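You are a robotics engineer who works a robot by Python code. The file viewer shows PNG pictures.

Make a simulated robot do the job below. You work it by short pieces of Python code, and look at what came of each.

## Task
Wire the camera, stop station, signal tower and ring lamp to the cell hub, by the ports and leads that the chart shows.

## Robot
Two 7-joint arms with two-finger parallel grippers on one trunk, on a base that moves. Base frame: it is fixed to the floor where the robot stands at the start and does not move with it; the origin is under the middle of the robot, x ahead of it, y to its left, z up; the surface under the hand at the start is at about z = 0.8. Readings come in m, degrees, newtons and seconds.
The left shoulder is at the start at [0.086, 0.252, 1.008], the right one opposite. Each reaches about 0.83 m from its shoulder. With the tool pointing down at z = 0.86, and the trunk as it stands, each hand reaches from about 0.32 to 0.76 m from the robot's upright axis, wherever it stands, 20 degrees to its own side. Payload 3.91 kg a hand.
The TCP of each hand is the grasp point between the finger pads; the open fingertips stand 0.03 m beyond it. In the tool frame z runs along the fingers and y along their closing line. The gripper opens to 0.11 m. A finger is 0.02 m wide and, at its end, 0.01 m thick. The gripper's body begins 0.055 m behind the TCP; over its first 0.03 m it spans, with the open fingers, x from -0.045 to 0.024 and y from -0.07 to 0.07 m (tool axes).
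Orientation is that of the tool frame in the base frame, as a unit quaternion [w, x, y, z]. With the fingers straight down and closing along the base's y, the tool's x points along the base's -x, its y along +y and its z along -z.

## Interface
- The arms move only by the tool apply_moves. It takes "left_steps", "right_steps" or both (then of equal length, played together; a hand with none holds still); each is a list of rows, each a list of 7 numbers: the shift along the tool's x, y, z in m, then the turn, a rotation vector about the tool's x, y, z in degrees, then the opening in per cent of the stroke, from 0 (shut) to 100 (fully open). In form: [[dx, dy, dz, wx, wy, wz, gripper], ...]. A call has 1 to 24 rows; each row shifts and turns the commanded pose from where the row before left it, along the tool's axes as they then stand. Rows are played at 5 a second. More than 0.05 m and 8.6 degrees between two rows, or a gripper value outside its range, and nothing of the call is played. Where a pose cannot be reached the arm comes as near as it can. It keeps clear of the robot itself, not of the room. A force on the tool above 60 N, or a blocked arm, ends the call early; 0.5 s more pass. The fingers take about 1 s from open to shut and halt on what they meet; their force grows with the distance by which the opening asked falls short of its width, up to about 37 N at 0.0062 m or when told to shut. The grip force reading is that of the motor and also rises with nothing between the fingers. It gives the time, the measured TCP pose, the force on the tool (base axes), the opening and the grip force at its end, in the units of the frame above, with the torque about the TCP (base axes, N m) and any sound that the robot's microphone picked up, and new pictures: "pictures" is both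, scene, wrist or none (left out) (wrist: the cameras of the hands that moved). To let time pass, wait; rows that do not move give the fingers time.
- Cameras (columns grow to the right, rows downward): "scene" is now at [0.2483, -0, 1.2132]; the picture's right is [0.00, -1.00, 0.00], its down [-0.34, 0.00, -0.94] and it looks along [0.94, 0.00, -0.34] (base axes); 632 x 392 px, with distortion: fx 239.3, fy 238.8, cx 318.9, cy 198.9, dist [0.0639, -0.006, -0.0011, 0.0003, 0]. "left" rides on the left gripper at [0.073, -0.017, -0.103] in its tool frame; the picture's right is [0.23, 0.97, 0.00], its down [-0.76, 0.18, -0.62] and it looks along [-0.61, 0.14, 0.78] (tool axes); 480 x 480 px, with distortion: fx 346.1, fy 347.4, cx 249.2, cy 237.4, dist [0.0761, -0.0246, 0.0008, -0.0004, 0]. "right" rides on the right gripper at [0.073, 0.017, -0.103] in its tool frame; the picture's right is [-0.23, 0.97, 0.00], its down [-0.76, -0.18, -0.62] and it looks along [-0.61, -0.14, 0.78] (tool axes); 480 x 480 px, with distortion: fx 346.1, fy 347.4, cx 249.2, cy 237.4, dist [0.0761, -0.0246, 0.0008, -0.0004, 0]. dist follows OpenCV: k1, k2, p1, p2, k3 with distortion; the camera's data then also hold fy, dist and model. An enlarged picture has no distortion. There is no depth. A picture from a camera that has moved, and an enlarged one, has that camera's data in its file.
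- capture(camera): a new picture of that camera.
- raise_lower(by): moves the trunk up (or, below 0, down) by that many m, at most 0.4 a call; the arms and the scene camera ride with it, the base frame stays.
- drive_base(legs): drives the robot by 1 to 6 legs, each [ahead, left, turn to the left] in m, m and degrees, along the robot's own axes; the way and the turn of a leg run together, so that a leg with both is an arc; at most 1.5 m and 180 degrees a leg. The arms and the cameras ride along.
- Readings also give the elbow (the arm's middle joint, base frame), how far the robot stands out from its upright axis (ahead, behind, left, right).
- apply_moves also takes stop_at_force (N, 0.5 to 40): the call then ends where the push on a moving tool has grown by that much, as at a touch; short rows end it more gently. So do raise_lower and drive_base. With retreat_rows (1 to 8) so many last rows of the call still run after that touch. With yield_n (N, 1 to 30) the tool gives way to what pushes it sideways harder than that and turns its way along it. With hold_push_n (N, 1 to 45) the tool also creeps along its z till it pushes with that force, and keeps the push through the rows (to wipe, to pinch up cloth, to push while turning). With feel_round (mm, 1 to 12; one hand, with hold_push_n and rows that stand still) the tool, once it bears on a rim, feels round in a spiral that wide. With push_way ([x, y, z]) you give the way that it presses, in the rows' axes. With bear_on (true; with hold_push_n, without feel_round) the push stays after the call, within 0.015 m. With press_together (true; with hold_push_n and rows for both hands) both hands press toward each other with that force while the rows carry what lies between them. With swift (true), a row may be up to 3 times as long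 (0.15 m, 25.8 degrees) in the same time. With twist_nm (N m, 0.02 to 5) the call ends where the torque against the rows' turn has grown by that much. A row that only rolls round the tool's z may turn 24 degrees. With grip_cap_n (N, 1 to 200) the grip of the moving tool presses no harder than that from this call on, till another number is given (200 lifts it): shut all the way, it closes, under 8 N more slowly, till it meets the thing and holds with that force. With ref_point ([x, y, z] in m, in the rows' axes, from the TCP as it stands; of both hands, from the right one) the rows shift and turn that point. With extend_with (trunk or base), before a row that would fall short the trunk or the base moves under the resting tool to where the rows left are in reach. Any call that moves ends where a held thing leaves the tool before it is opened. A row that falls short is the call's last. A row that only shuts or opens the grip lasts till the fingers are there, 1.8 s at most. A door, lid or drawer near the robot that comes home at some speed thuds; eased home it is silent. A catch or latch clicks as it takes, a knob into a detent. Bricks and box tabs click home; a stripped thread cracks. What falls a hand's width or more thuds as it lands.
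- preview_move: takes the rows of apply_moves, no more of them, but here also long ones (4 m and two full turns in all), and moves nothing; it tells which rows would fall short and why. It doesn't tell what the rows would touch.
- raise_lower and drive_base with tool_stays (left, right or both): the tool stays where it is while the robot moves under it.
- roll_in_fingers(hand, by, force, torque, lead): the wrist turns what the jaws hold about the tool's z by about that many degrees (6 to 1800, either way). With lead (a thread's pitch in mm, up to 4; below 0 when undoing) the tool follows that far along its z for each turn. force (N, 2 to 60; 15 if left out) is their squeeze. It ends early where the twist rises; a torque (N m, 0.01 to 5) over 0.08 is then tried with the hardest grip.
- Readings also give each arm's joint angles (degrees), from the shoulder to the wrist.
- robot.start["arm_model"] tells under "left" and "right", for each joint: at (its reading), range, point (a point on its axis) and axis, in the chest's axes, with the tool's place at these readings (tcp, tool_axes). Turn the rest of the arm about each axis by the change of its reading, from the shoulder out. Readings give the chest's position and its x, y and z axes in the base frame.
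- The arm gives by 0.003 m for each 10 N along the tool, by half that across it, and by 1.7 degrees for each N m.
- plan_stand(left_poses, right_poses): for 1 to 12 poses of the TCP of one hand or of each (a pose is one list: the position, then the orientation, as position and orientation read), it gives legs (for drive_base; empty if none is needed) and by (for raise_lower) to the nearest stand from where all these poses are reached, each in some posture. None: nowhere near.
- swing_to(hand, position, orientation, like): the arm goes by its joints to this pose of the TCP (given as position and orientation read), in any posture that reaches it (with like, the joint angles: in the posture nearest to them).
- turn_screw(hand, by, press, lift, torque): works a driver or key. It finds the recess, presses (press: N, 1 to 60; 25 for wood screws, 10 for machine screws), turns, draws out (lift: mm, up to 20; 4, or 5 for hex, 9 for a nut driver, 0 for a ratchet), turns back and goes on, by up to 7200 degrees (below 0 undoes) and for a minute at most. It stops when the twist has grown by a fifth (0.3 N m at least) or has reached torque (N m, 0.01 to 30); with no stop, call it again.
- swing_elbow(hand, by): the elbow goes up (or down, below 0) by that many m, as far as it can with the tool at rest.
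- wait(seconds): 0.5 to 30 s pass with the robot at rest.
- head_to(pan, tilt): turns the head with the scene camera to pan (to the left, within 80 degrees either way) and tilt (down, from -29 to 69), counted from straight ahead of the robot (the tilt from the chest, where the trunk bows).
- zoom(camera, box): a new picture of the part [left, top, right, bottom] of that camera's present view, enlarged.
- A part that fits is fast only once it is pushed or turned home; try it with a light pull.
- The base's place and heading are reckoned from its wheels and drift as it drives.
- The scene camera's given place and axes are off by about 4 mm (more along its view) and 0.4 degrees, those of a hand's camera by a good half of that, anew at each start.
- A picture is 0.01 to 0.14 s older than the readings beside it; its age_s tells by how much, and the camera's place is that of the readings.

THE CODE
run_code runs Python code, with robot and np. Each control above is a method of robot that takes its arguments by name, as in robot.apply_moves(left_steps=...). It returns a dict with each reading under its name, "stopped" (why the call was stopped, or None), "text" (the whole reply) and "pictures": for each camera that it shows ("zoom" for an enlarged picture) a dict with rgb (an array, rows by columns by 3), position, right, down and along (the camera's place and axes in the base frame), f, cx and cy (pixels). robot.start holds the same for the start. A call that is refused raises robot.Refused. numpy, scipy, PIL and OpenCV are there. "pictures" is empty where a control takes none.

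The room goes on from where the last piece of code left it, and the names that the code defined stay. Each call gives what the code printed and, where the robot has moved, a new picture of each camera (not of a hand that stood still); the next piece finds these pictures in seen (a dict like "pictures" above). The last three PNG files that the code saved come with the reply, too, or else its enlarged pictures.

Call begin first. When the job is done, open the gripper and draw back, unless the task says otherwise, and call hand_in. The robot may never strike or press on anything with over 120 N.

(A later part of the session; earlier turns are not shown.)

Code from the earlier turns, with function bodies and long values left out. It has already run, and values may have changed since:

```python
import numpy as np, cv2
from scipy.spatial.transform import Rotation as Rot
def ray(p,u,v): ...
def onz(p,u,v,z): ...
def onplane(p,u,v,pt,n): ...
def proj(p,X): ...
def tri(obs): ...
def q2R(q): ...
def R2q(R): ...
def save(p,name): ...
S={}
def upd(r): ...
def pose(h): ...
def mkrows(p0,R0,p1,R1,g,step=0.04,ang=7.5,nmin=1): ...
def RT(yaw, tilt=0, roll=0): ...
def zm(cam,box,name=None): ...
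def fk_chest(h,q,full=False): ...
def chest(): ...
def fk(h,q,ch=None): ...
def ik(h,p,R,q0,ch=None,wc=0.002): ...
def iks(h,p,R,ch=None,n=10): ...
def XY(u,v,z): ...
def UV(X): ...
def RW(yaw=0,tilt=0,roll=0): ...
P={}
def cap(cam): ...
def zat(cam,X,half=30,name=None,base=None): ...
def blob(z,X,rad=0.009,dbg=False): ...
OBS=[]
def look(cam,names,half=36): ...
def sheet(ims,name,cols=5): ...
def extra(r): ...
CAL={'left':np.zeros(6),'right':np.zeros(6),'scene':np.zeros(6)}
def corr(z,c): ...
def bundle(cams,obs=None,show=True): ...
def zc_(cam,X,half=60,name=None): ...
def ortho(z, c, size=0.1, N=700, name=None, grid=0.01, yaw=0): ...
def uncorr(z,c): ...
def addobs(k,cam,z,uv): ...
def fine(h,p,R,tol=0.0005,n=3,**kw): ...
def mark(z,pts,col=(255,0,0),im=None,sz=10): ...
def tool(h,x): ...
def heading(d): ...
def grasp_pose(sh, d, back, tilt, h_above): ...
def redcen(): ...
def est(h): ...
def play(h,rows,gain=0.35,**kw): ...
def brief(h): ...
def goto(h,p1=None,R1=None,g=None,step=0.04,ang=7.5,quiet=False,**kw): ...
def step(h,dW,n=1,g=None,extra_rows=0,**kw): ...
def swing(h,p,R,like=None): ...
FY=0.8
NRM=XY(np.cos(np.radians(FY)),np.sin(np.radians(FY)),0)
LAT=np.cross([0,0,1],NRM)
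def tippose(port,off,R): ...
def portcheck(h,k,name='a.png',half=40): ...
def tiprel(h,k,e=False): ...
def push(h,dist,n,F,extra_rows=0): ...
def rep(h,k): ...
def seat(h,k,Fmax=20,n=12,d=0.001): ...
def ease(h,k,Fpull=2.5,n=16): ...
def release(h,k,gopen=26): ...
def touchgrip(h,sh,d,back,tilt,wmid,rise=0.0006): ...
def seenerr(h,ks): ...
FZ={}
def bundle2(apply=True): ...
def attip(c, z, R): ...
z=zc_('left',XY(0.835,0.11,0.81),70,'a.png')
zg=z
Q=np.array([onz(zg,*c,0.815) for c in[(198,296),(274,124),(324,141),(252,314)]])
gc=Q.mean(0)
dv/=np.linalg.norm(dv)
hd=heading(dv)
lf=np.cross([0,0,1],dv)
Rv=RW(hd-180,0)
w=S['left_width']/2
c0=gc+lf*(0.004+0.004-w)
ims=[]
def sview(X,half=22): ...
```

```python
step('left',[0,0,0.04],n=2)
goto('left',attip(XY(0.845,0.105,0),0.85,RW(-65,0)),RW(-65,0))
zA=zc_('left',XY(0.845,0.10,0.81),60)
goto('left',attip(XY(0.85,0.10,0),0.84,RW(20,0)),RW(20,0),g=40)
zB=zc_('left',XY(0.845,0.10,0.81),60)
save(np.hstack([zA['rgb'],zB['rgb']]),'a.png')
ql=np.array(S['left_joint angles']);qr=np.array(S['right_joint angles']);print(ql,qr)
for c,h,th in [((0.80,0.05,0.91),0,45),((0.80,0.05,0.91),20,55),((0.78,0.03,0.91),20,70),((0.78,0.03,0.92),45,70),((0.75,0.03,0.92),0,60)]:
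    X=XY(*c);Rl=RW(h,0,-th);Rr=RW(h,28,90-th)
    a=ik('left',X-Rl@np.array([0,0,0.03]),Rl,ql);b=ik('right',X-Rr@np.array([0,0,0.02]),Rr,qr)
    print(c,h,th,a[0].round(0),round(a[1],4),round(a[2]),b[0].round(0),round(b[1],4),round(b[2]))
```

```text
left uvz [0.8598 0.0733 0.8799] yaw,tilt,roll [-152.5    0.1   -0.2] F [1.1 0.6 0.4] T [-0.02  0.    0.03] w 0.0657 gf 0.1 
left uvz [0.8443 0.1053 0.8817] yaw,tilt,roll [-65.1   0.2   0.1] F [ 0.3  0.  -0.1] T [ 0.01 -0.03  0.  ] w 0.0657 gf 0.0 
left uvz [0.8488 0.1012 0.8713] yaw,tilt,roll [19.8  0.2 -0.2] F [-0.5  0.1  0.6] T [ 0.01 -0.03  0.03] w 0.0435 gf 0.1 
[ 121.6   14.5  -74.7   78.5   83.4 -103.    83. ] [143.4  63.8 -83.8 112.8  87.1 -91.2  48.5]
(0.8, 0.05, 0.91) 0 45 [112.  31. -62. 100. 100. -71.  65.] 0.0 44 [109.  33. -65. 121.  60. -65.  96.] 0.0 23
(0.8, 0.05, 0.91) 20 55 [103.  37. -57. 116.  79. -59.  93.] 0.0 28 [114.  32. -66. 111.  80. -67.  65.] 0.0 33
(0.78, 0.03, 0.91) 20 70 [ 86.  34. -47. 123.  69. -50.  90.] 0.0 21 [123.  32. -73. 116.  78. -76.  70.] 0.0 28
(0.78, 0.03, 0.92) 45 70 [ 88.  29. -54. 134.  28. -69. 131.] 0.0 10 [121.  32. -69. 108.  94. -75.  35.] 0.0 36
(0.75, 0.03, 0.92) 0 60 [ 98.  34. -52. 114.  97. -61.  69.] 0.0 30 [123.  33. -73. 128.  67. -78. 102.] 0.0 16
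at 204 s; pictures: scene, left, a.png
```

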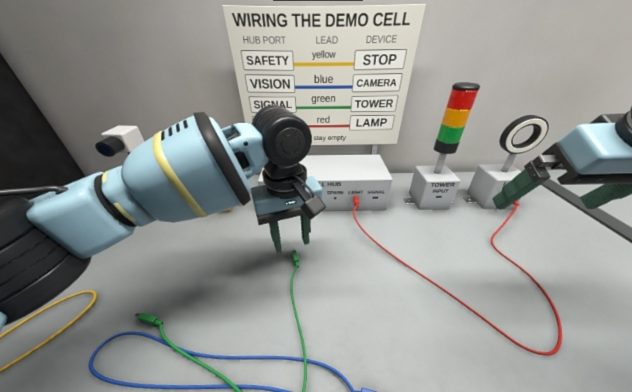

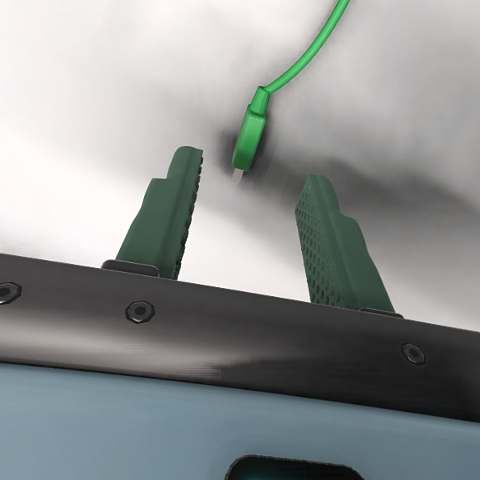

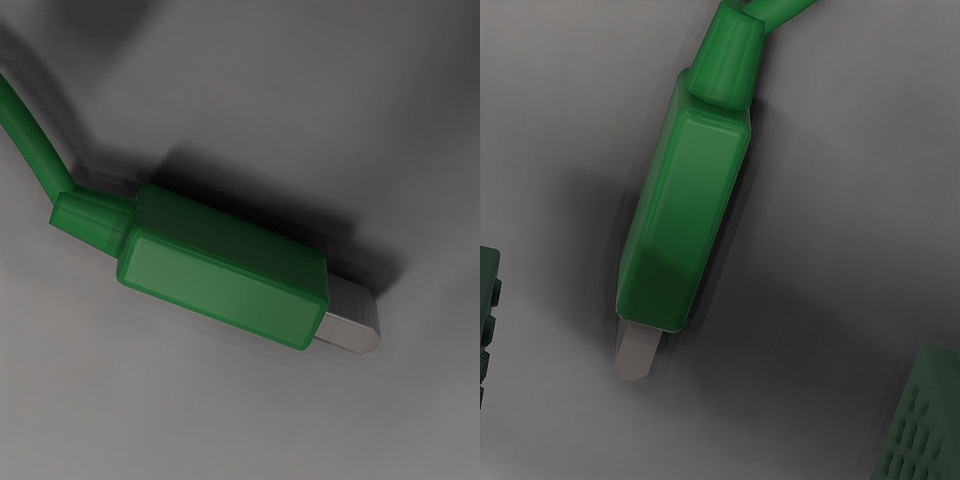

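```python
Q=[]
for a,b in [((133,229),(271,122)),((330,298),(202,335)),((306,352),(135,317)),((114,279),(199,106))]:
    X,e=tri([(zA,*a),(zB,*b)]);print(UV(X),e,UV(onz(zB,*b,0.8155)));Q.append(onz(zB,*b,0.8155))
Q=np.array(Q);dv=Q[1]+Q[2]-Q[0]-Q[3];print('len',np.linalg.norm(dv)/2,'thick',np.linalg.norm(Q[0]+Q[1]-Q[2]-Q[3])/2);dv/=np.linalg.norm(dv);hd=heading(dv);print(hd)
shg=(Q[1]+Q[2])/2
for nm,a in dict(bottomrear=(150,183),bottomfront=(327,255),tongue1=(381,340),tongue2=(378,297)).items():
    print(nm,UV(onplane(zA,*a,Q[0] if 'bottom' in nm else shg,np.cross([0,0,1],dv))))
Rg=RW(hd,0)
goto('left',attip(shg+dv*0.002,0.825,Rg),Rg,g=22)
goto('left',attip(shg+dv*0.002,0.805,Rg),Rg,step=0.007)
z=zm('left',[190,120,310,240],'a.png')
```

```text
[0.8311 0.0947 0.8166] [0.0018, 0.0018] [0.8296 0.095  0.8155]
[0.8576 0.103  0.8166] [0.0015, 0.0015] [0.8565 0.1034 0.8155]
[0.8603 0.0947 0.8164] [0.0015, 0.0015] [0.8591 0.095  0.8155]
[0.8338 0.087  0.8159] [0.0013, 0.0013] [0.8326 0.0872 0.8155]
len 0.027906913414412485 thick 0.008586854953980547
16.815431641654463
bottomrear [0.8334 0.0962 0.8045]
bottomfront [0.8583 0.1037 0.8064]
tongue1 [0.8684 0.1024 0.8172]
tongue2 [0.869  0.1026 0.8041]
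left uvz [0.8595 0.1003 0.8541] yaw,tilt,roll [17.   0.1 -0.1] F [0.6 0.1 0.6] T [-0.02  0.02  0.03] w 0.0248 gf 0.0 
left uvz [0.8611 0.098  0.8346] yaw,tilt,roll [17.   0.1 -0.1] F [ 0.2 -0.   0.9] T [ 0.02 -0.   -0.04] w 0.0248 gf 0.0
at 206 s; pictures: scene, left, a.png
```

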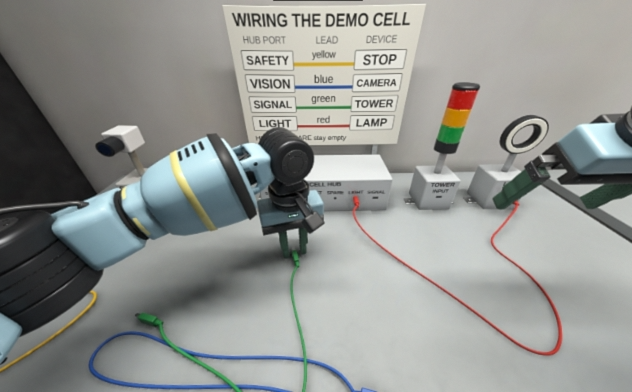

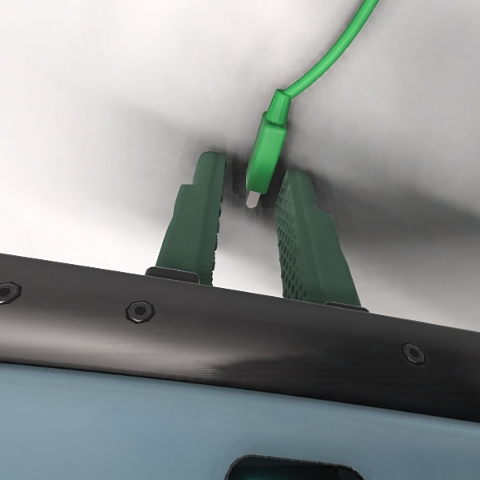

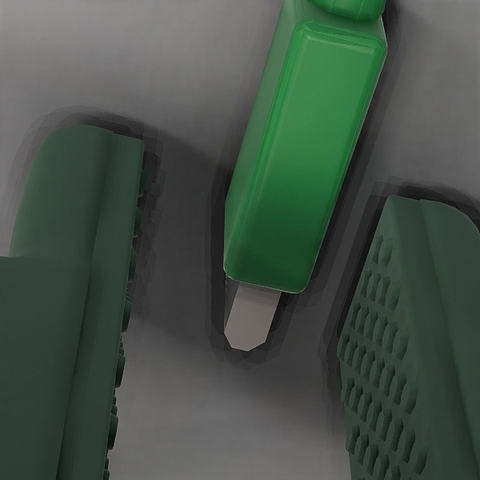

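```python
z=corr(z,CAL['left'])
def intool(h,X): p,R=pose(h);return (np.array(X)-p)@R
for zz in(0.8145,0.8155,0.8165):
    Q=np.array([onz(z,*c,zz) for c in[(389,40),(305,295),(223,279),(296,20)]]);print(zz,(intool('left',Q)*1000).round(1).tolist())
```

```text
0.8145 [[29.8, 7.7, 20.0], [1.8, 7.4, 20.1], [1.7, -1.3, 20.1], [29.6, -1.0, 20.0]]
0.8155 [[30.1, 7.5, 19.0], [2.4, 7.2, 19.1], [2.3, -1.4, 19.1], [29.9, -1.2, 19.0]]
0.8165 [[30.5, 7.3, 18.0], [3.0, 7.0, 18.1], [2.8, -1.6, 18.1], [30.3, -1.3, 18.0]]
at 206 s; pictures: none, as the robot has not moved
```

```python
play('left',[[0.0005,0.0027,0,0,0,0,22],[0,0,0,0,0,0,22]])
step('left',[0,0,0],g=11,extra_rows=1)
step('left',[0,0,0],g=0,extra_rows=3)
zh0=corr(zm('left',[190,100,310,220],'a.png'),CAL['left']);pose_h0=pose('left')
step('left',[0,0,0.03],n=3)
HC=XY(0.80,0.05,0.905);HH=15.;TH=55.
Rl=RW(HH,0,-TH)
PL=np.array([0.002,0,0.027])   # plug shoulder centre in the left tool frame
goto('left',HC-Rl@PL,Rl,step=0.015,ang=5)
zh1=corr(zm('left',[190,100,310,220],'b.png'),CAL['left'])
```

```text
left uvz [0.859  0.1005 0.8354] yaw,tilt,roll [17.   0.1 -0.2] F [0.1 0.3 0. ] T [ 0.   -0.03  0.  ] w 0.0119 gf 0.0 
left uvz [0.859  0.1005 0.8354] yaw,tilt,roll [17.   0.1 -0.2] F [-1.2 -0.2  0.2] T [0.02 0.04 0.  ] w 0.0075 gf 37.3 
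left uvz [0.8585 0.1021 0.8633] yaw,tilt,roll [17.   0.1 -0.2] F [-0.   0.1 -0.1] T [-0.01 -0.01 -0.03] w 0.0075 gf 36.9 
left uvz [0.7965 0.0725 0.9213] yaw,tilt,roll [ 15.    0.  -54.8] F [ 1.  -0.7 -0.3] T [ 0.03 -0.01  0.01] w 0.0075 gf 36.3
at 212 s; pictures: scene, left, a.png, b.png
```

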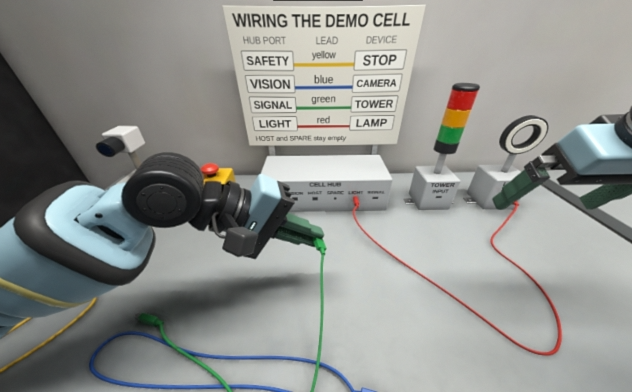

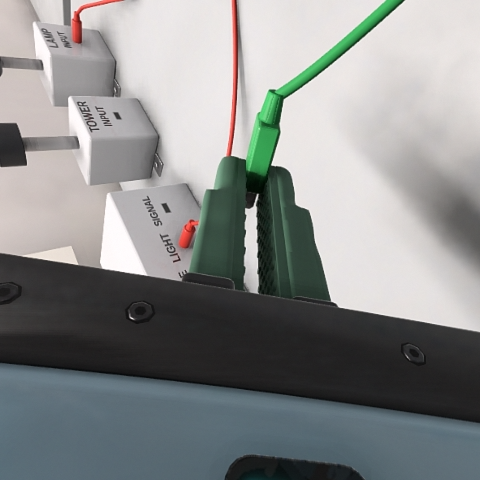

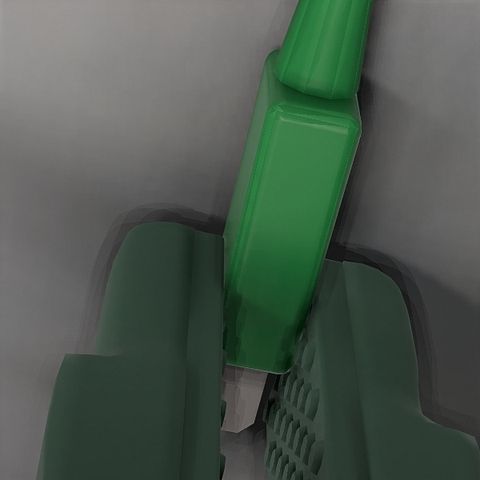

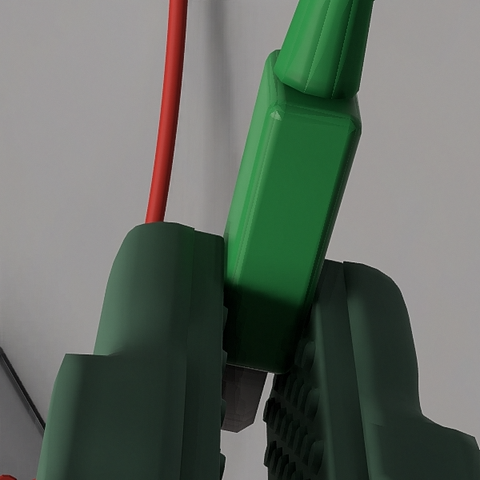

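```python
R00=np.array([[-1,0,0],[0,1,0],[0,0,-1.]])
def Rtilt(t): return Rot.from_euler('y',-t,degrees=True).as_matrix()@R00
def boxedges(s0,s1,W,T):
    c=np.array([[s,y,z] for s in(s0,s1) for y in(-W/2,W/2) for z in(-T/2,T/2)])
    return [(c[i],c[j]) for i in range(8) for j in range(i+1,8) if np.sum(c[i]!=c[j])==1]
GREEN=dict(L=0.0275,W=0.016,T=0.0085,l=0.0095,w=0.0125,t=0.0048)
def drawplug(z,O,F,M,im=None,col=(255,0,255)):
    im=z['rgb'].copy() if im is None else im
    for a,b in boxedges(-M['L'],0,M['W'],M['T'])+boxedges(0,M['l'],M['w'],M['t']):
        uv=proj(z,np.array([O+F@a,O+F@b]));cv2.line(im,tuple(int(round(x*16)) for x in uv[0]),tuple(int(round(x*16)) for x in uv[1]),col,1,cv2.LINE_AA,4)
    return im
pl,Rl_=est('left');O=pl+Rl_@PL;a_=-Rl_[:,0];w_=-Rl_[:,2];F=np.stack([a_,w_,np.cross(a_,w_)],1)
TILT=28
def recv(O,F,s_front=-0.0105,n_front=-0.003,tilt=TILT):
    R=F@Rtilt(tilt);return O+F@np.array([s_front,0,n_front])-R@np.array([-0.01,0,0.03]),R
pr,Rr=recv(O,F)
off=F@np.array([-0.015,0,0.035])
goto('right',pr+F@np.array([-0.04,0,0.09])+XY(0,-0.05,0),Rr,g=32)
goto('right',pr+off,Rr,step=0.015)
zr1=zc_('right',O-a_*0.012,60);zl1=corr(zm('left',[190,80,330,220]),CAL['left'])
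save(np.hstack([drawplug(zr1,O,F,GREEN),drawplug(zl1,O,F,GREEN)]),'a.png')
p0,R0=est('right');print(robot.preview_move(right_steps=mkrows(p0,R0,pr,Rr,32,0.01))['text'])
```

```text
right uvz [ 0.7448 -0.0788  0.9946] yaw,tilt,roll [15.  22.4 35.1] F [-0.1 -0.1 -0.4] T [-0.02 -0.02 -0.03] w 0.0347 gf 0.0 
right uvz [0.7628 0.0071 0.9495] yaw,tilt,roll [15.  22.3 35.1] F [-0.5  0.  -0.9] T [0.03 0.02 0.  ] w 0.0347 gf 0.1 
every row is in reach
at 216 s; pictures: scene, right, a.png
```

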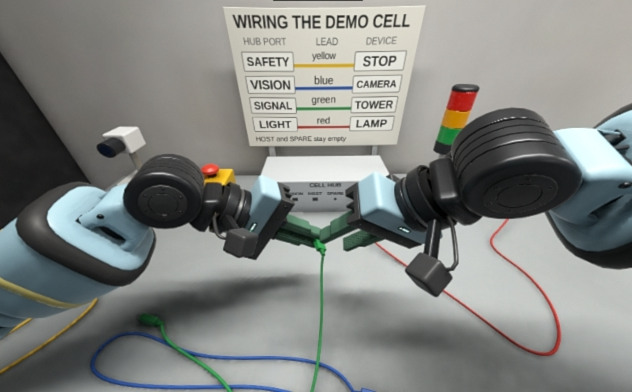

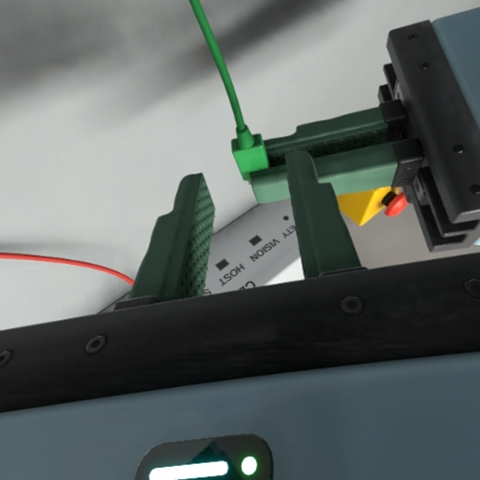

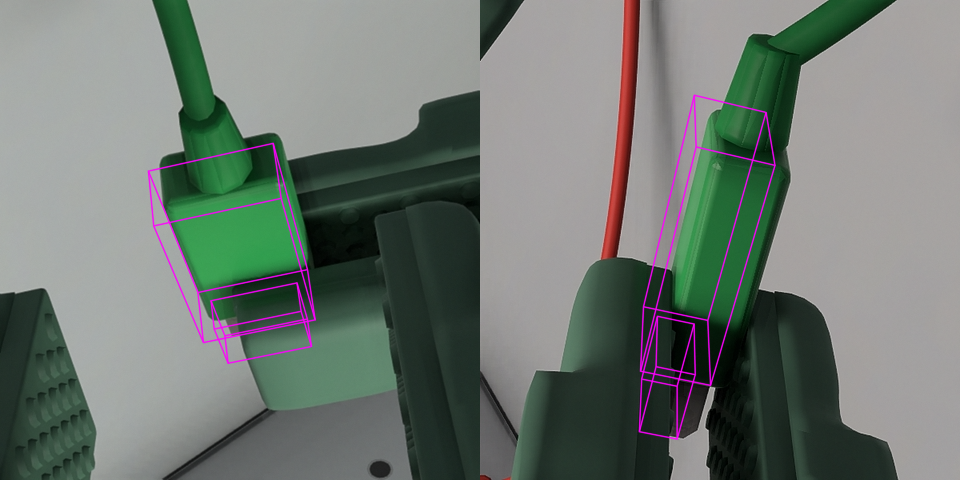

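```python
def plugL():
    pl,Rl_=pose('left');O=pl+Rl_@PL;a_=-Rl_[:,0];w_=-Rl_[:,2];return O,np.stack([a_,w_,np.cross(a_,w_)],1)
O1,_=plugL();print(F.T@(O1-O)*1000)
O=O1;pr,Rr=recv(O,F)
goto('right',pr+F@np.array([-0.006,0,0.010]),Rr,step=0.01)
def fingerpts(h):
    w=S[h+'_width']/2+0.0008
    return tool(h,[[x,y,0.03] for x in(-.01,.01) for y in(-w,w)])
def hoview(M,giver='left',recvr='right',plug=None):
    O,F=plug()
    zr=zc_(recvr,O-F[:,0]*0.012,65);zl=zc_(giver,O-F[:,0]*0.015,75)
    save(np.hstack([mark(zr,fingerpts(recvr),im=drawplug(zr,O,F,M)),mark(zl,fingerpts(recvr),im=drawplug(zl,O,F,M))]),'a.png')
    print('recv finger corners in plug frame mm',((fingerpts(recvr)-O)@F*1000).round(1).tolist())
    return zr,zl
zr1,zl1=hoview(GREEN,plug=plugL)
z=zat('scene',O,25,'b.png')
```

```text
[ 0.2869  0.535  -0.3212]
right uvz [0.7663 0.0249 0.9281] yaw,tilt,roll [14.8 22.7 34.8] F [-0.1 -0.4 -0.4] T [0.01 0.01 0.01] w 0.0347 gf 0.1 
recv finger corners in plug frame mm [[-17.6, -16.8, 6.8], [-17.5, 19.5, 6.5], [-35.2, -16.8, -2.7], [-35.1, 19.5, -3.0]]
at 217 s; pictures: scene, right, a.png, b.png
```

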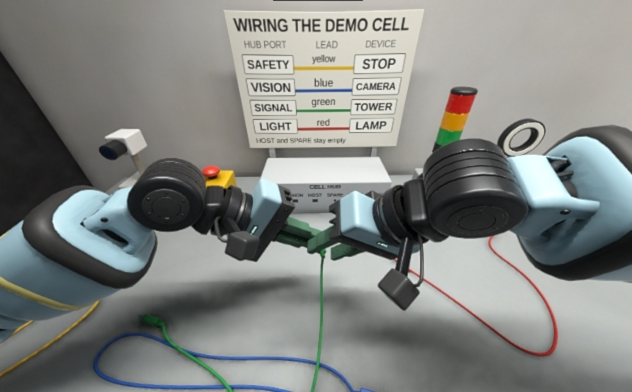

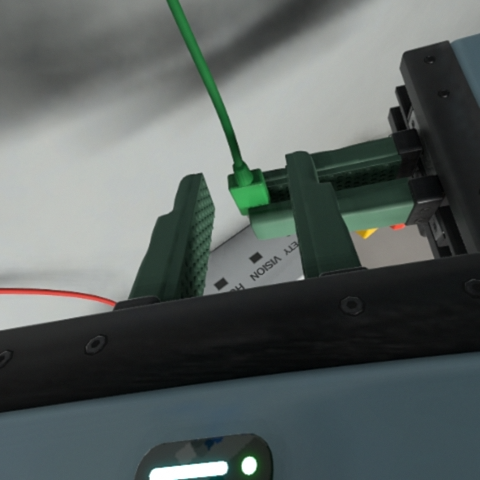

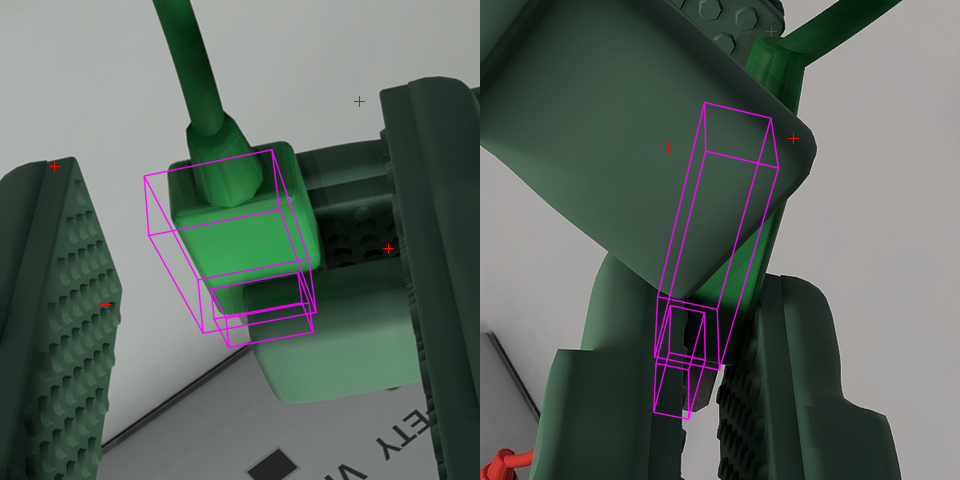

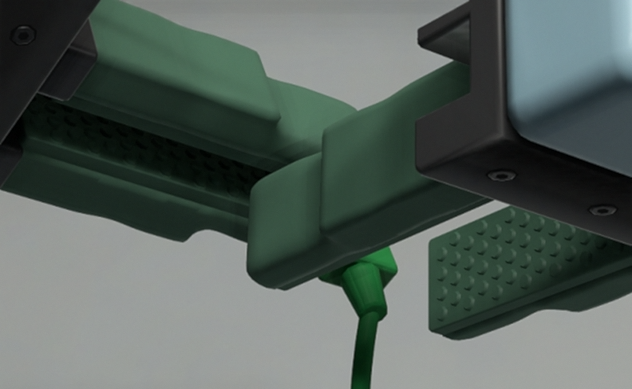

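```python
def camtool(z,pr):
    p,R=pr;M=np.stack([z['right'],z['down'],z['along']],1)
    return R.T@(z['position']-p),R.T@M
for h in('right','left'):
    T=[camtool(o['z'],o['pose']) for o in OBS if o['cam']==h and o.get('pose') is not None]
    t=np.array([x[0] for x in T]);Rm=Rot.from_matrix([x[1] for x in T]);m=Rm.mean()
    print(h,t.mean(0)*1000,t.std(0)*1000,np.degrees((m.inv()*Rm).as_rotvec()).std(0))
    zr,pr_,w=FZ[h,1];a,b=camtool(zr,pr_);print(' FZ',(a-t.mean(0))*1000,np.degrees((m.inv()*Rot.from_matrix(b)).as_rotvec()))
    c=cap(h);a,b=camtool(c,pose(h));print(' now',(a-t.mean(0))*1000,np.degrees((m.inv()*Rot.from_matrix(b)).as_rotvec()))
rr=robot.capture(camera='right');print(rr['text'],rr.keys())
```

```text
right [  73.2895   17.7796 -103.9187] [0.9596 0.5197 0.8751] [0.0873 0.1412 0.0622]
 FZ [-0.8971 -0.1268 -0.7197] [ 0.0017 -0.1838 -0.0152]
 now [-0.845   1.8881  0.5896] [ 0.0659 -0.0726  0.0661]
left [  73.7156  -18.0683 -101.4276] [0.4516 0.8228 1.0347] [0.0548 0.0671 0.0689]
 FZ [-0.8743 -1.058   1.2548] [-0.0462 -0.0042 -0.0196]
 now [1.1729 1.3127 0.4472] [-0.0907 -0.0187  0.0098]
taken dict_keys(['stopped', 'text', 'taken', 'pictures'])
at 217 s; pictures: none, as the robot has not moved
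```

```python
CT={}
for h in('right','left'):
    T=[camtool(o['z'],o['pose']) for o in OBS if o['cam']==h and o.get('pose') is not None]+[camtool(*FZ[h,1][:2]),camtool(cap(h),pose(h))]
    CT[h]=(np.mean([x[0] for x in T],0),Rot.from_matrix([x[1] for x in T]).mean().as_matrix())
def fused(h,z,pr):
    M=np.stack([z['right'],z['down'],z['along']],1);t,C=CT[h]
    Rc=Rot.from_matrix(M@C.T)
    if pr is None: R=Rc.as_matrix();return z['position']-R@t,R
    R=Rot.from_matrix([Rc.as_matrix(),pr[1]]).mean().as_matrix()
    return (pr[0]+z['position']-R@t)/2,R
def rigid(h,z,pr):
    t,C=CT[h];o=dict(z);o['position']=pr[0]+pr[1]@t;o['right'],o['down'],o['along']=(pr[1]@C).T;o['tool']=pr;return o
for o in OBS:
    if o['cam']!='scene' and 'zraw' not in o:
        o['zraw']=o['z'];o['z']=rigid(o['cam'],o['z'],fused(o['cam'],o['z'],o.get('pose')))
for k in FZ:
    zr,pr_,w=FZ[k];FZ[k]=(rigid(k[0],zr,pr_),pr_,w)
bundle2()
FUS={}
def fpose(h):
    key=tuple(S[h+'_position'])+tuple(S[h+'_orientation'])
    if FUS.get(h,(None,))[0]!=key: FUS[h]=(key,fused(h,cap(h),pose(h)))
    return FUS[h][1]
def fix(h,z): return corr(rigid(h,z,fpose(h)),CAL[h])
def zc_(cam,X,half=60,name=None): return fix(cam,zat(cam,X,half,name))
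def tool(h,x):
    p,R=fpose(h);return p+np.array(x)@R.T
def intool(h,X): p,R=fpose(h);return (np.array(X)-p)@R
def plugL():
    pl,Rl_=fpose('left');O=pl+Rl_@PL;a_=-Rl_[:,0];w_=-Rl_[:,2];return O,np.stack([a_,w_,np.cross(a_,w_)],1)
zr1,zl1=hoview(GREEN,plug=plugL)
```

```text
left [-0.3515  1.2126 -0.4611] [ 0.0649  0.0594 -0.2563] sd [0.5629 0.5751 0.6296]
right [ 0.104   0.1652 -2.6917] [ 0.3991 -0.0642 -0.036 ] sd [0.3334 0.3889 0.6073]
finger [-0.0536  0.2786  0.5569]
camera [1.0022 0.4717 0.8409] was [1.0015 0.4735 0.8413]
lamp [ 1.0108 -0.4087  0.8395] was [ 1.0109 -0.4083  0.8391]
light [ 1.0054 -0.0436  0.8404] was [ 1.0047 -0.0429  0.8401]
r1rear [ 0.7435 -0.1288  0.8047] was [ 0.7435 -0.1286  0.8037]
r1tip [ 0.7315 -0.0969  0.8041] was [ 0.7315 -0.0966  0.8031]
r2rear [ 0.7064 -0.143   0.8054] was [ 0.7063 -0.1429  0.8044]
r2tip [ 0.6944 -0.1112  0.8045] was [ 0.6943 -0.1111  0.8035]
safety [1.0039 0.1564 0.8412] was [1.0031 0.1581 0.8422]
signal [ 1.0059 -0.0936  0.8406] was [ 1.0058 -0.0935  0.8401]
spare [1.0049 0.0063 0.8405] was [1.0037 0.007  0.84  ]
stop [1.0034 0.3109 0.8411] was [1.0037 0.312  0.8413]
tower [ 1.0062 -0.2481  0.8414] was [ 1.0061 -0.2479  0.8411]
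vision [1.0044 0.1064 0.8412] was [1.0039 0.1081 0.842 ]
rms 0.3895751839820033 [-0.03  0.02  0.03  0.03  0.04 -0.11  0.01  0.04 -0.34  0.11 -0.07  0.23 -0.22  0.12 -0.28 -0.24]
recv finger corners in plug frame mm [[-16.6, -15.7, 7.3], [-16.5, 20.6, 7.0], [-34.3, -15.8, -2.2], [-34.1, 20.5, -2.4]]
at 217 s; pictures: a.png
```

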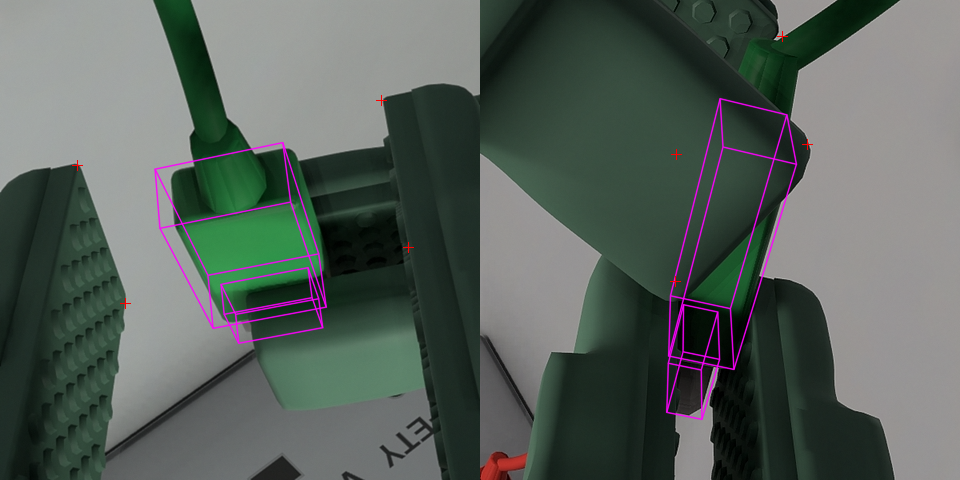

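```python
O,F=plugL()
step('right',UV(F@np.array([0.0,-0.0004,-0.010])),n=4,stop_at_force=3)
step('right',UV(F@np.array([0.0055,0,0])),n=4,stop_at_force=3,g=22)
zr1,zl1=hoview(GREEN,plug=plugL)
z=zat('scene',O,25,'b.png')
```

```text
right uvz [0.7652 0.0296 0.9207] yaw,tilt,roll [14.7 22.6 34.8] F [-0.   0.6  0.2] T [0.01 0.01 0.03] w 0.0347 gf 0.1 
right uvz [0.7702 0.0296 0.9199] yaw,tilt,roll [14.7 22.6 34.8] F [-0.   0.3  0.4] T [0.01 0.   0.01] w 0.0235 gf 0.0 
recv finger corners in plug frame mm [[-11.8, -13.8, -1.6], [-11.7, 11.3, -1.8], [-29.5, -13.8, -11.0], [-29.4, 11.3, -11.2]]
at 219 s; pictures: scene, right, a.png, b.png
```

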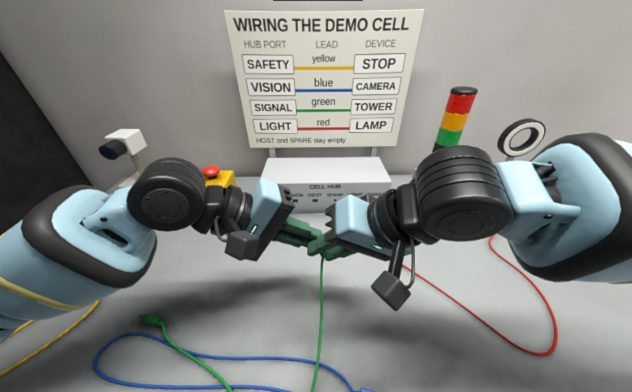

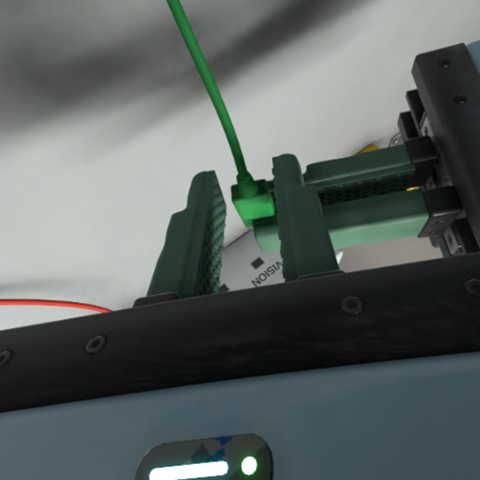

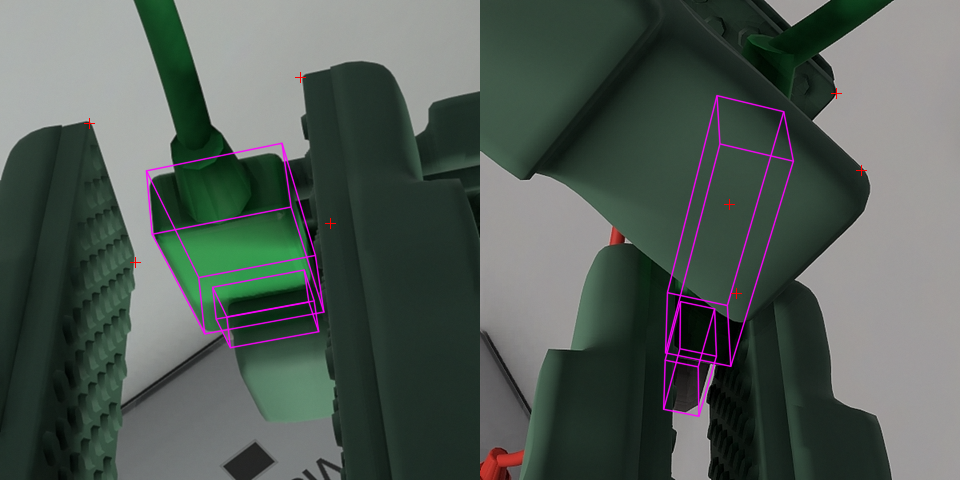

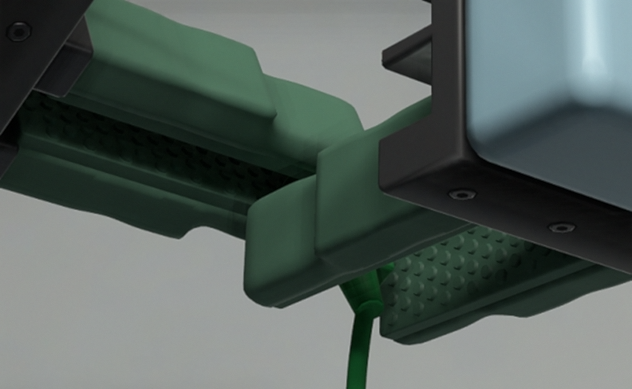

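```python
step('right',UV(F@np.array([0.0004,0.0011,0])),extra_rows=1)
step('right',[0,0,0],g=17,extra_rows=1)
step('right',[0,0,0],g=0,extra_rows=3);brief('left')
zr2,zl2=hoview(GREEN,plug=plugL)
O2,F2=plugL();print('plug in right tool',intool('right',O2),fpose('right')[1].T@F2)
```

```text
right uvz [0.7719 0.0316 0.9204] yaw,tilt,roll [14.7 22.6 34.8] F [ 0.9 -0.7 -0.9] T [ 0.02 -0.   -0.01] w 0.0235 gf 0.0 
right uvz [0.7718 0.0315 0.9208] yaw,tilt,roll [14.8 22.6 35. ] F [-0.6 -0.4  0.4] T [ 0.01 -0.02 -0.02] w 0.0189 gf 0.1 
right uvz [0.7717 0.0314 0.9207] yaw,tilt,roll [14.7 22.6 34.8] F [-0.2 -0.3  0.7] T [-0.02 -0.01 -0.04] w 0.0149 gf 36.6 
left uvz [0.7972 0.0732 0.9209] yaw,tilt,roll [ 15.    0.  -54.7] F [ 0.1  0.8 -0.8] T [0.01 0.01 0.  ] w 0.0075 gf 37.0 
recv finger corners in plug frame mm [[-10.0, -7.8, -2.4], [-9.9, 8.7, -2.5], [-27.6, -7.8, -11.8], [-27.5, 8.7, -12.0]]
plug in right tool [-0.0199 -0.0004  0.0325] [[-0.8824  0.0002 -0.4704]
 [ 0.0045  1.     -0.008 ]
 [ 0.4704 -0.0092 -0.8824]]
at 221 s; pictures: scene, right, a.png
```

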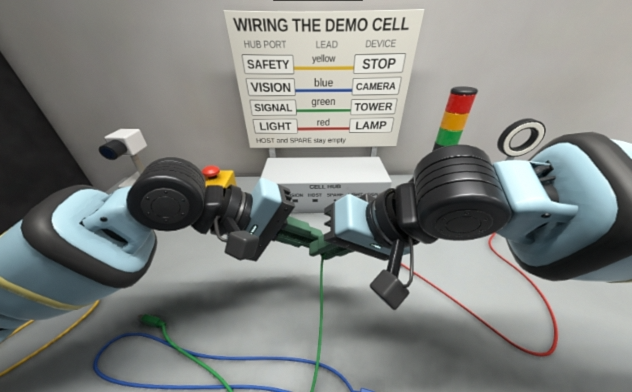

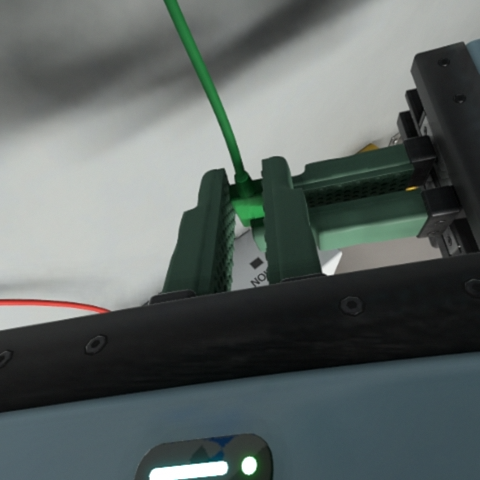

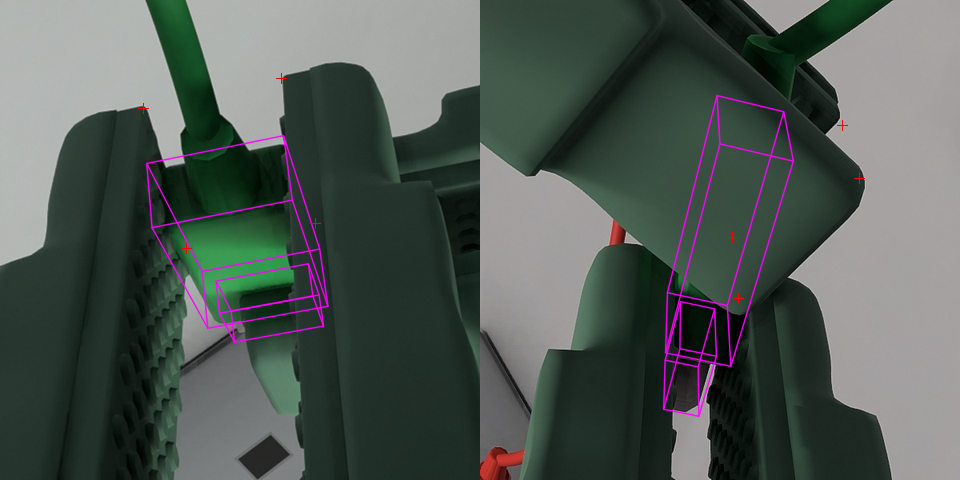

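```python
SH=intool('right',O2);SH[1]=0
Ft=Rtilt(TILT).T   # plug frame in the tool frame
step('left',[0,0,0],g=20,extra_rows=2)
step('left',UV(F@np.array([0.012,0.0,0])),n=2,stop_at_force=4)
step('left',UV(F@np.array([0.012,0.03,0])),n=3,g=60)
def plugH(h):
    p,R=fpose(h);return p+R@SH,R@Ft
def plugview(h,M,other,half=60):
    O,F=plugH(h)
    z1=zc_(h,O-F[:,0]*0.012,50);z2=zc_(other,O-F[:,0]*0.005,half)
    save(np.hstack([drawplug(z1,O,F,M),drawplug(z2,O,F,M)]),'a.png');return z1,z2
z1,z2=plugview('right',GREEN,'left')
```

```text
left uvz [0.7972 0.0733 0.9207] yaw,tilt,roll [ 15.1  -0.1 -55.1] F [ 0.6  0.1 -0.5] T [-0.01  0.03 -0.05] w 0.0217 gf 0.0 
left uvz [0.8083 0.075  0.9213] yaw,tilt,roll [ 15.   -0.1 -55.2] F [ 0.3  0.  -0.3] T [0.02 0.02 0.  ] w 0.0217 gf 0.1 
left uvz [0.8148 0.1019 0.9389] yaw,tilt,roll [ 15.1  -0.2 -55.1] F [ 0.4  0.8 -0.4] T [ 0.01 -0.02  0.01] w 0.0664 gf 0.0
at 224 s; pictures: scene, left, a.png
```

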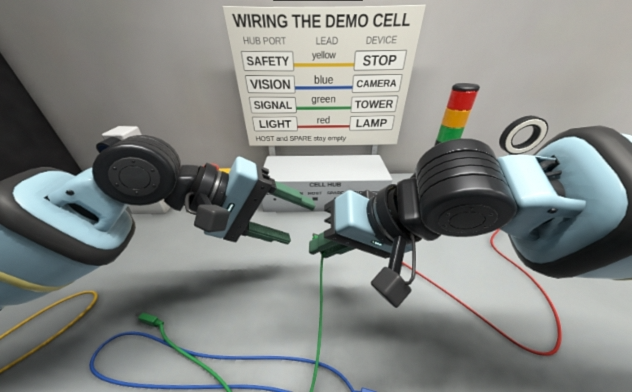

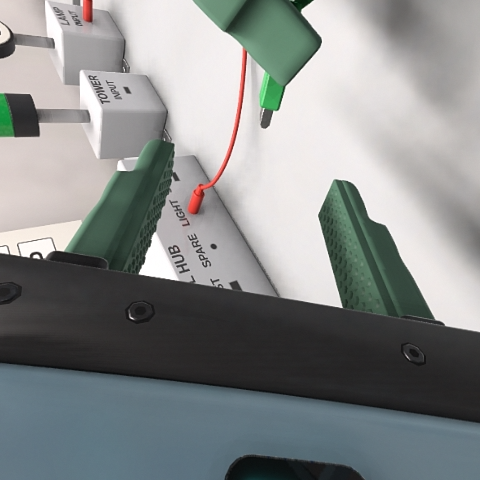

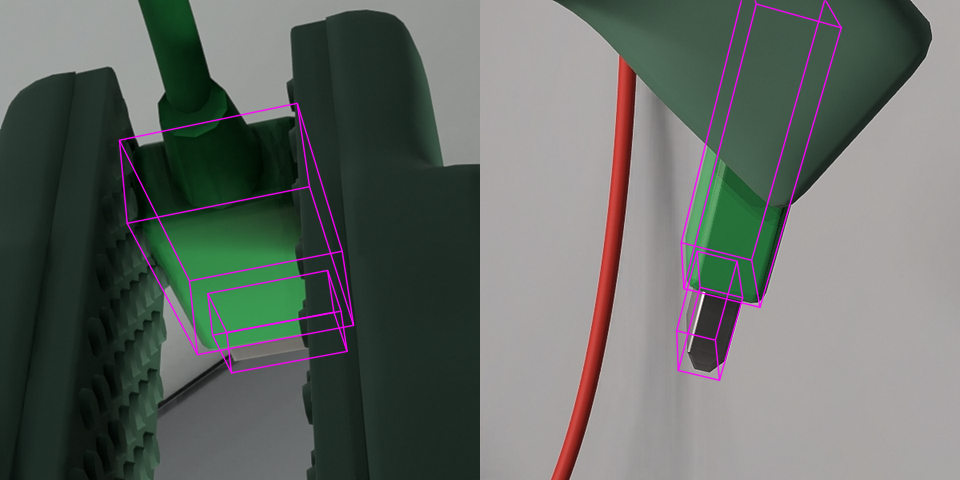

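```python
SH=SH+Ft@np.array([0,0,-0.0004])
goto('left',XY(0.82,0.25,0.98),RW(0,15,-20),g=100)
goto('left',XY(0.80,0.38,0.98),RW(0,25))
ax_t=Ft[:,0];TIP=SH+ax_t*GREEN['l'];Rin=RW(FY,TILT)
goto('right',XY(0.81,-0.03,0.89),RW(8,TILT),step=0.015,ang=5)
goto('right',XY(0.83,-0.14,0.885),Rin,step=0.015)
goto('right',XY(0.87,-0.235,0.88),Rin,step=0.015)
```

```text
left uvz [0.8208 0.2495 0.9799] yaw,tilt,roll [ -0.1  14.1 -19.9] F [-0.2  0.   0.4] T [-0.02 -0.03 -0.02] w 0.1095 gf 0.1 
left uvz [0.8002 0.3791 0.981 ] yaw,tilt,roll [-0.  24.7  0.3] F [-0.2  0.3  1.4] T [-0.04  0.05  0.  ] w 0.1095 gf 0.1 
right uvz [ 0.8102 -0.0289  0.8902] yaw,tilt,roll [ 8.2 28.3 -0.3] F [0.2 0.4 1.4] T [-0.04  0.01 -0.02] w 0.0149 gf 37.3 
right uvz [ 0.829  -0.1405  0.8854] yaw,tilt,roll [ 1.  28.2  0.1] F [ 0.5  0.3 -0.3] T [ 0.03  0.   -0.04] w 0.0149 gf 36.9 
right uvz [ 0.8703 -0.2358  0.8801] yaw,tilt,roll [ 0.6 28.   0.2] F [ 0.2  0.3 -0.2] T [0.02 0.01 0.01] w 0.0149 gf 37.0
at 233 s; pictures: scene, right, left
```

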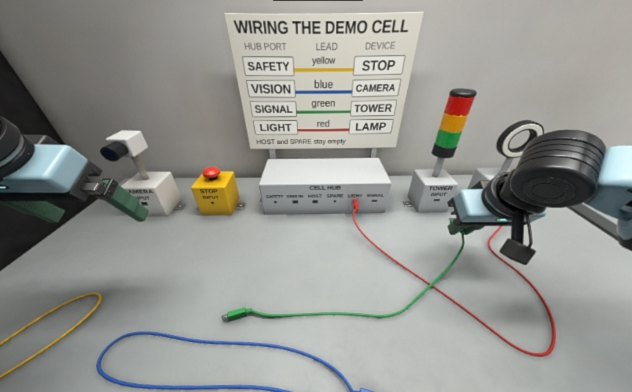

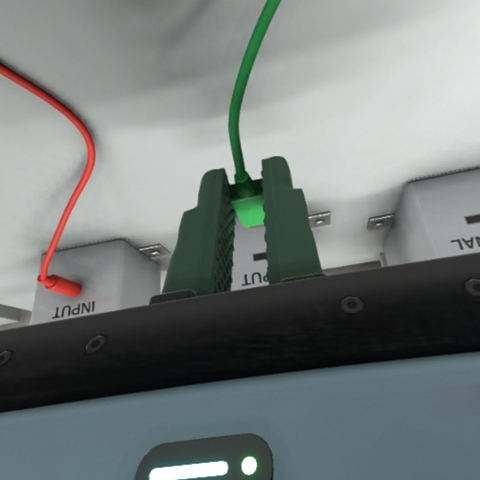

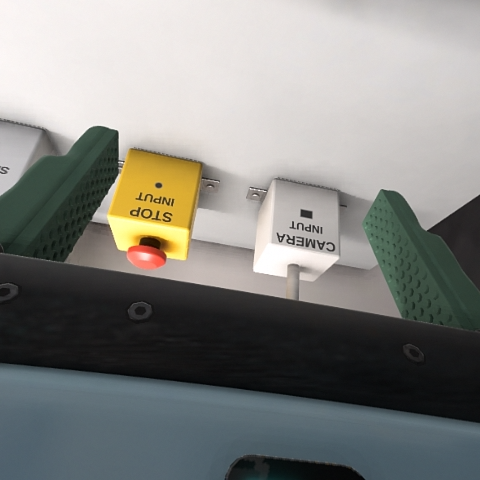

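```python
def tiprel(h,k):
    X=tool(h,TIP)-P[k];return np.array([X@NRM,X@LAT,X[2]])*1000
def faceview(z,c,size=0.04,N=480,grid=0.002):
    t=(np.arange(N)-N/2+0.5)/N*size;A,B=np.meshgrid(-t,-t)
    X=c+A.reshape(-1,1)*LAT+B.reshape(-1,1)*np.array([0,0,1.]);Xc=X-z['position'];d=Xc@z['along']
    uv=np.stack([Xc@z['right']/d*z['f']+z['cx'],Xc@z['down']/d*z['f']+z['cy']],1).reshape(N,N,2).astype(np.float32)
    im=cv2.remap(z['rgb'],uv[...,0],uv[...,1],cv2.INTER_LINEAR);ov=im.copy()
    for k in range(-int(size/2/grid),int(size/2/grid)+1):
        x=int(round(N/2+k*grid/size*N));col=(255,255,0) if k==0 else (0,255,255)
        cv2.line(ov,(x,0),(x,N),col,1);cv2.line(ov,(0,x),(N,x),col,1)
    return cv2.addWeighted(ov,0.3,im,0.7,0)
def portcheck(h,k,M=None,half=40):
    z=zc_(h,P[k],half);res=blob(z,P[k],0.009);O,F=plugH(h)
    T=tool(h,TIP);c=T+NRM*((P[k]-T)@NRM)
    im=drawplug(z,O,F,M) if M else z['rgb'].copy();out=None
    if res:
        X=onplane(z,*res[0],P[k],NRM);cv2.drawMarker(im,tuple(int(x) for x in res[0]),(255,0,0),0,20,1)
        out=np.array([(X-T)@NRM,(X-T)@LAT,(X-T)[2]])
        print('port seen - stored mm',UV(X-P[k])*1000,'area',round(res[1],1),' port - tip (in,left,up)',out*1000)
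    save(np.hstack([im,faceview(z,c)]),'a.png');return out
goto('right',tippose(P['tower'],0.05,Rin)+LAT*0.008,Rin,step=0.015)
goto('right',tippose(P['tower'],0.018,Rin)+LAT*0.007,Rin,step=0.015);rep('right','tower')
e=portcheck('right','tower',GREEN)
```

```text
right uvz [ 0.915  -0.2421  0.8603] yaw,tilt,roll [ 0.6 28.1  0.1] F [-0.1 -0.1 -0.7] T [-0.01  0.01  0.  ] w 0.0149 gf 36.8 
right uvz [ 0.9442 -0.2412  0.8606] yaw,tilt,roll [ 0.8 28.2  0.2] F [-0.1  0.9  0.3] T [-0.    0.03  0.  ] w 0.0149 gf 37.2 
tip rel (in,left,up) mm [-19.2   8.3   0.3] F [-0.1  0.9  0.3] T [-0.    0.03  0.  ] w 0.0149
at 235 s; pictures: scene, right, a.png
```

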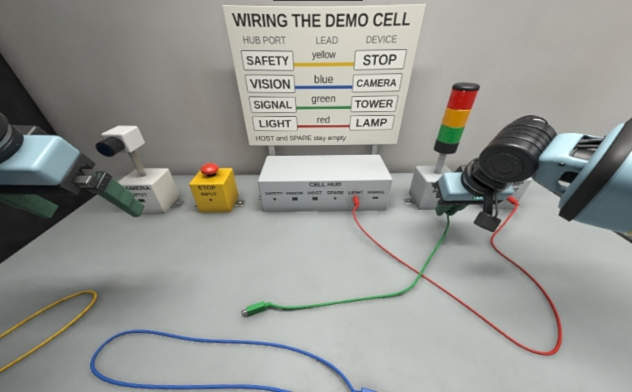

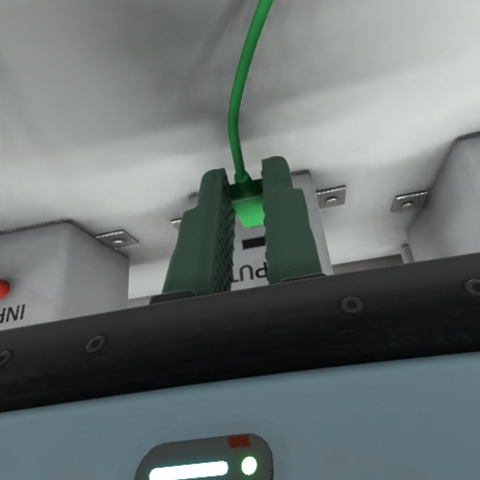

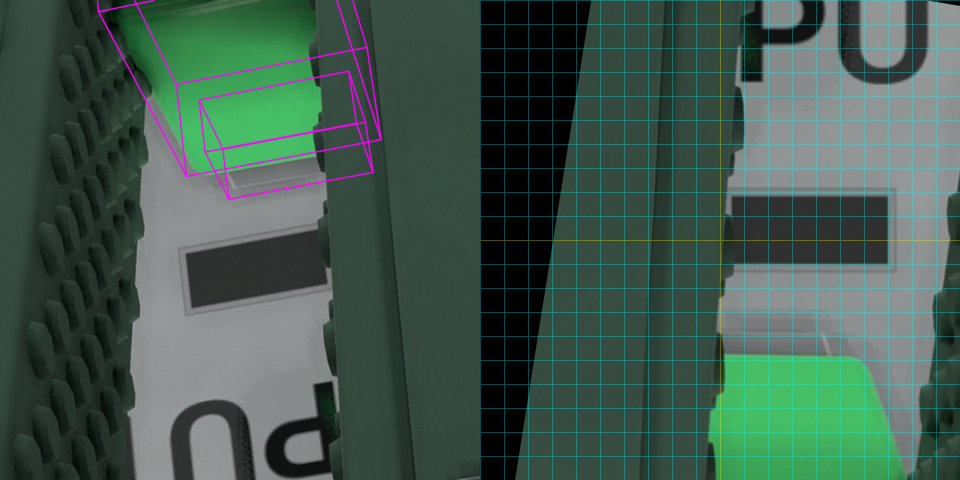

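```python
def move(h,din,dleft,dup,n=1,**kw):
    return step(h,UV(NRM*din/1000+LAT*dleft/1000+np.array([0,0,dup/1000])),n=n,**kw)
move('right',8,-7.5,0.8,n=2,extra_rows=1);rep('right','tower')
e=portcheck('right','tower',GREEN)
z=zat('scene',P['tower']-NRM*0.01,18,'b.png')
```

```text
right uvz [ 0.9538 -0.2489  0.8624] yaw,tilt,roll [ 0.6 28.   0.2] F [-0.9 -0.8  0.8] T [-0.    0.01 -0.03] w 0.0149 gf 37.0 
tip rel (in,left,up) mm [-9.7 -0.5  1.1] F [-0.9 -0.8  0.8] T [-0.    0.01 -0.03] w 0.0149
at 235 s; pictures: scene, right, a.png, b.png
```

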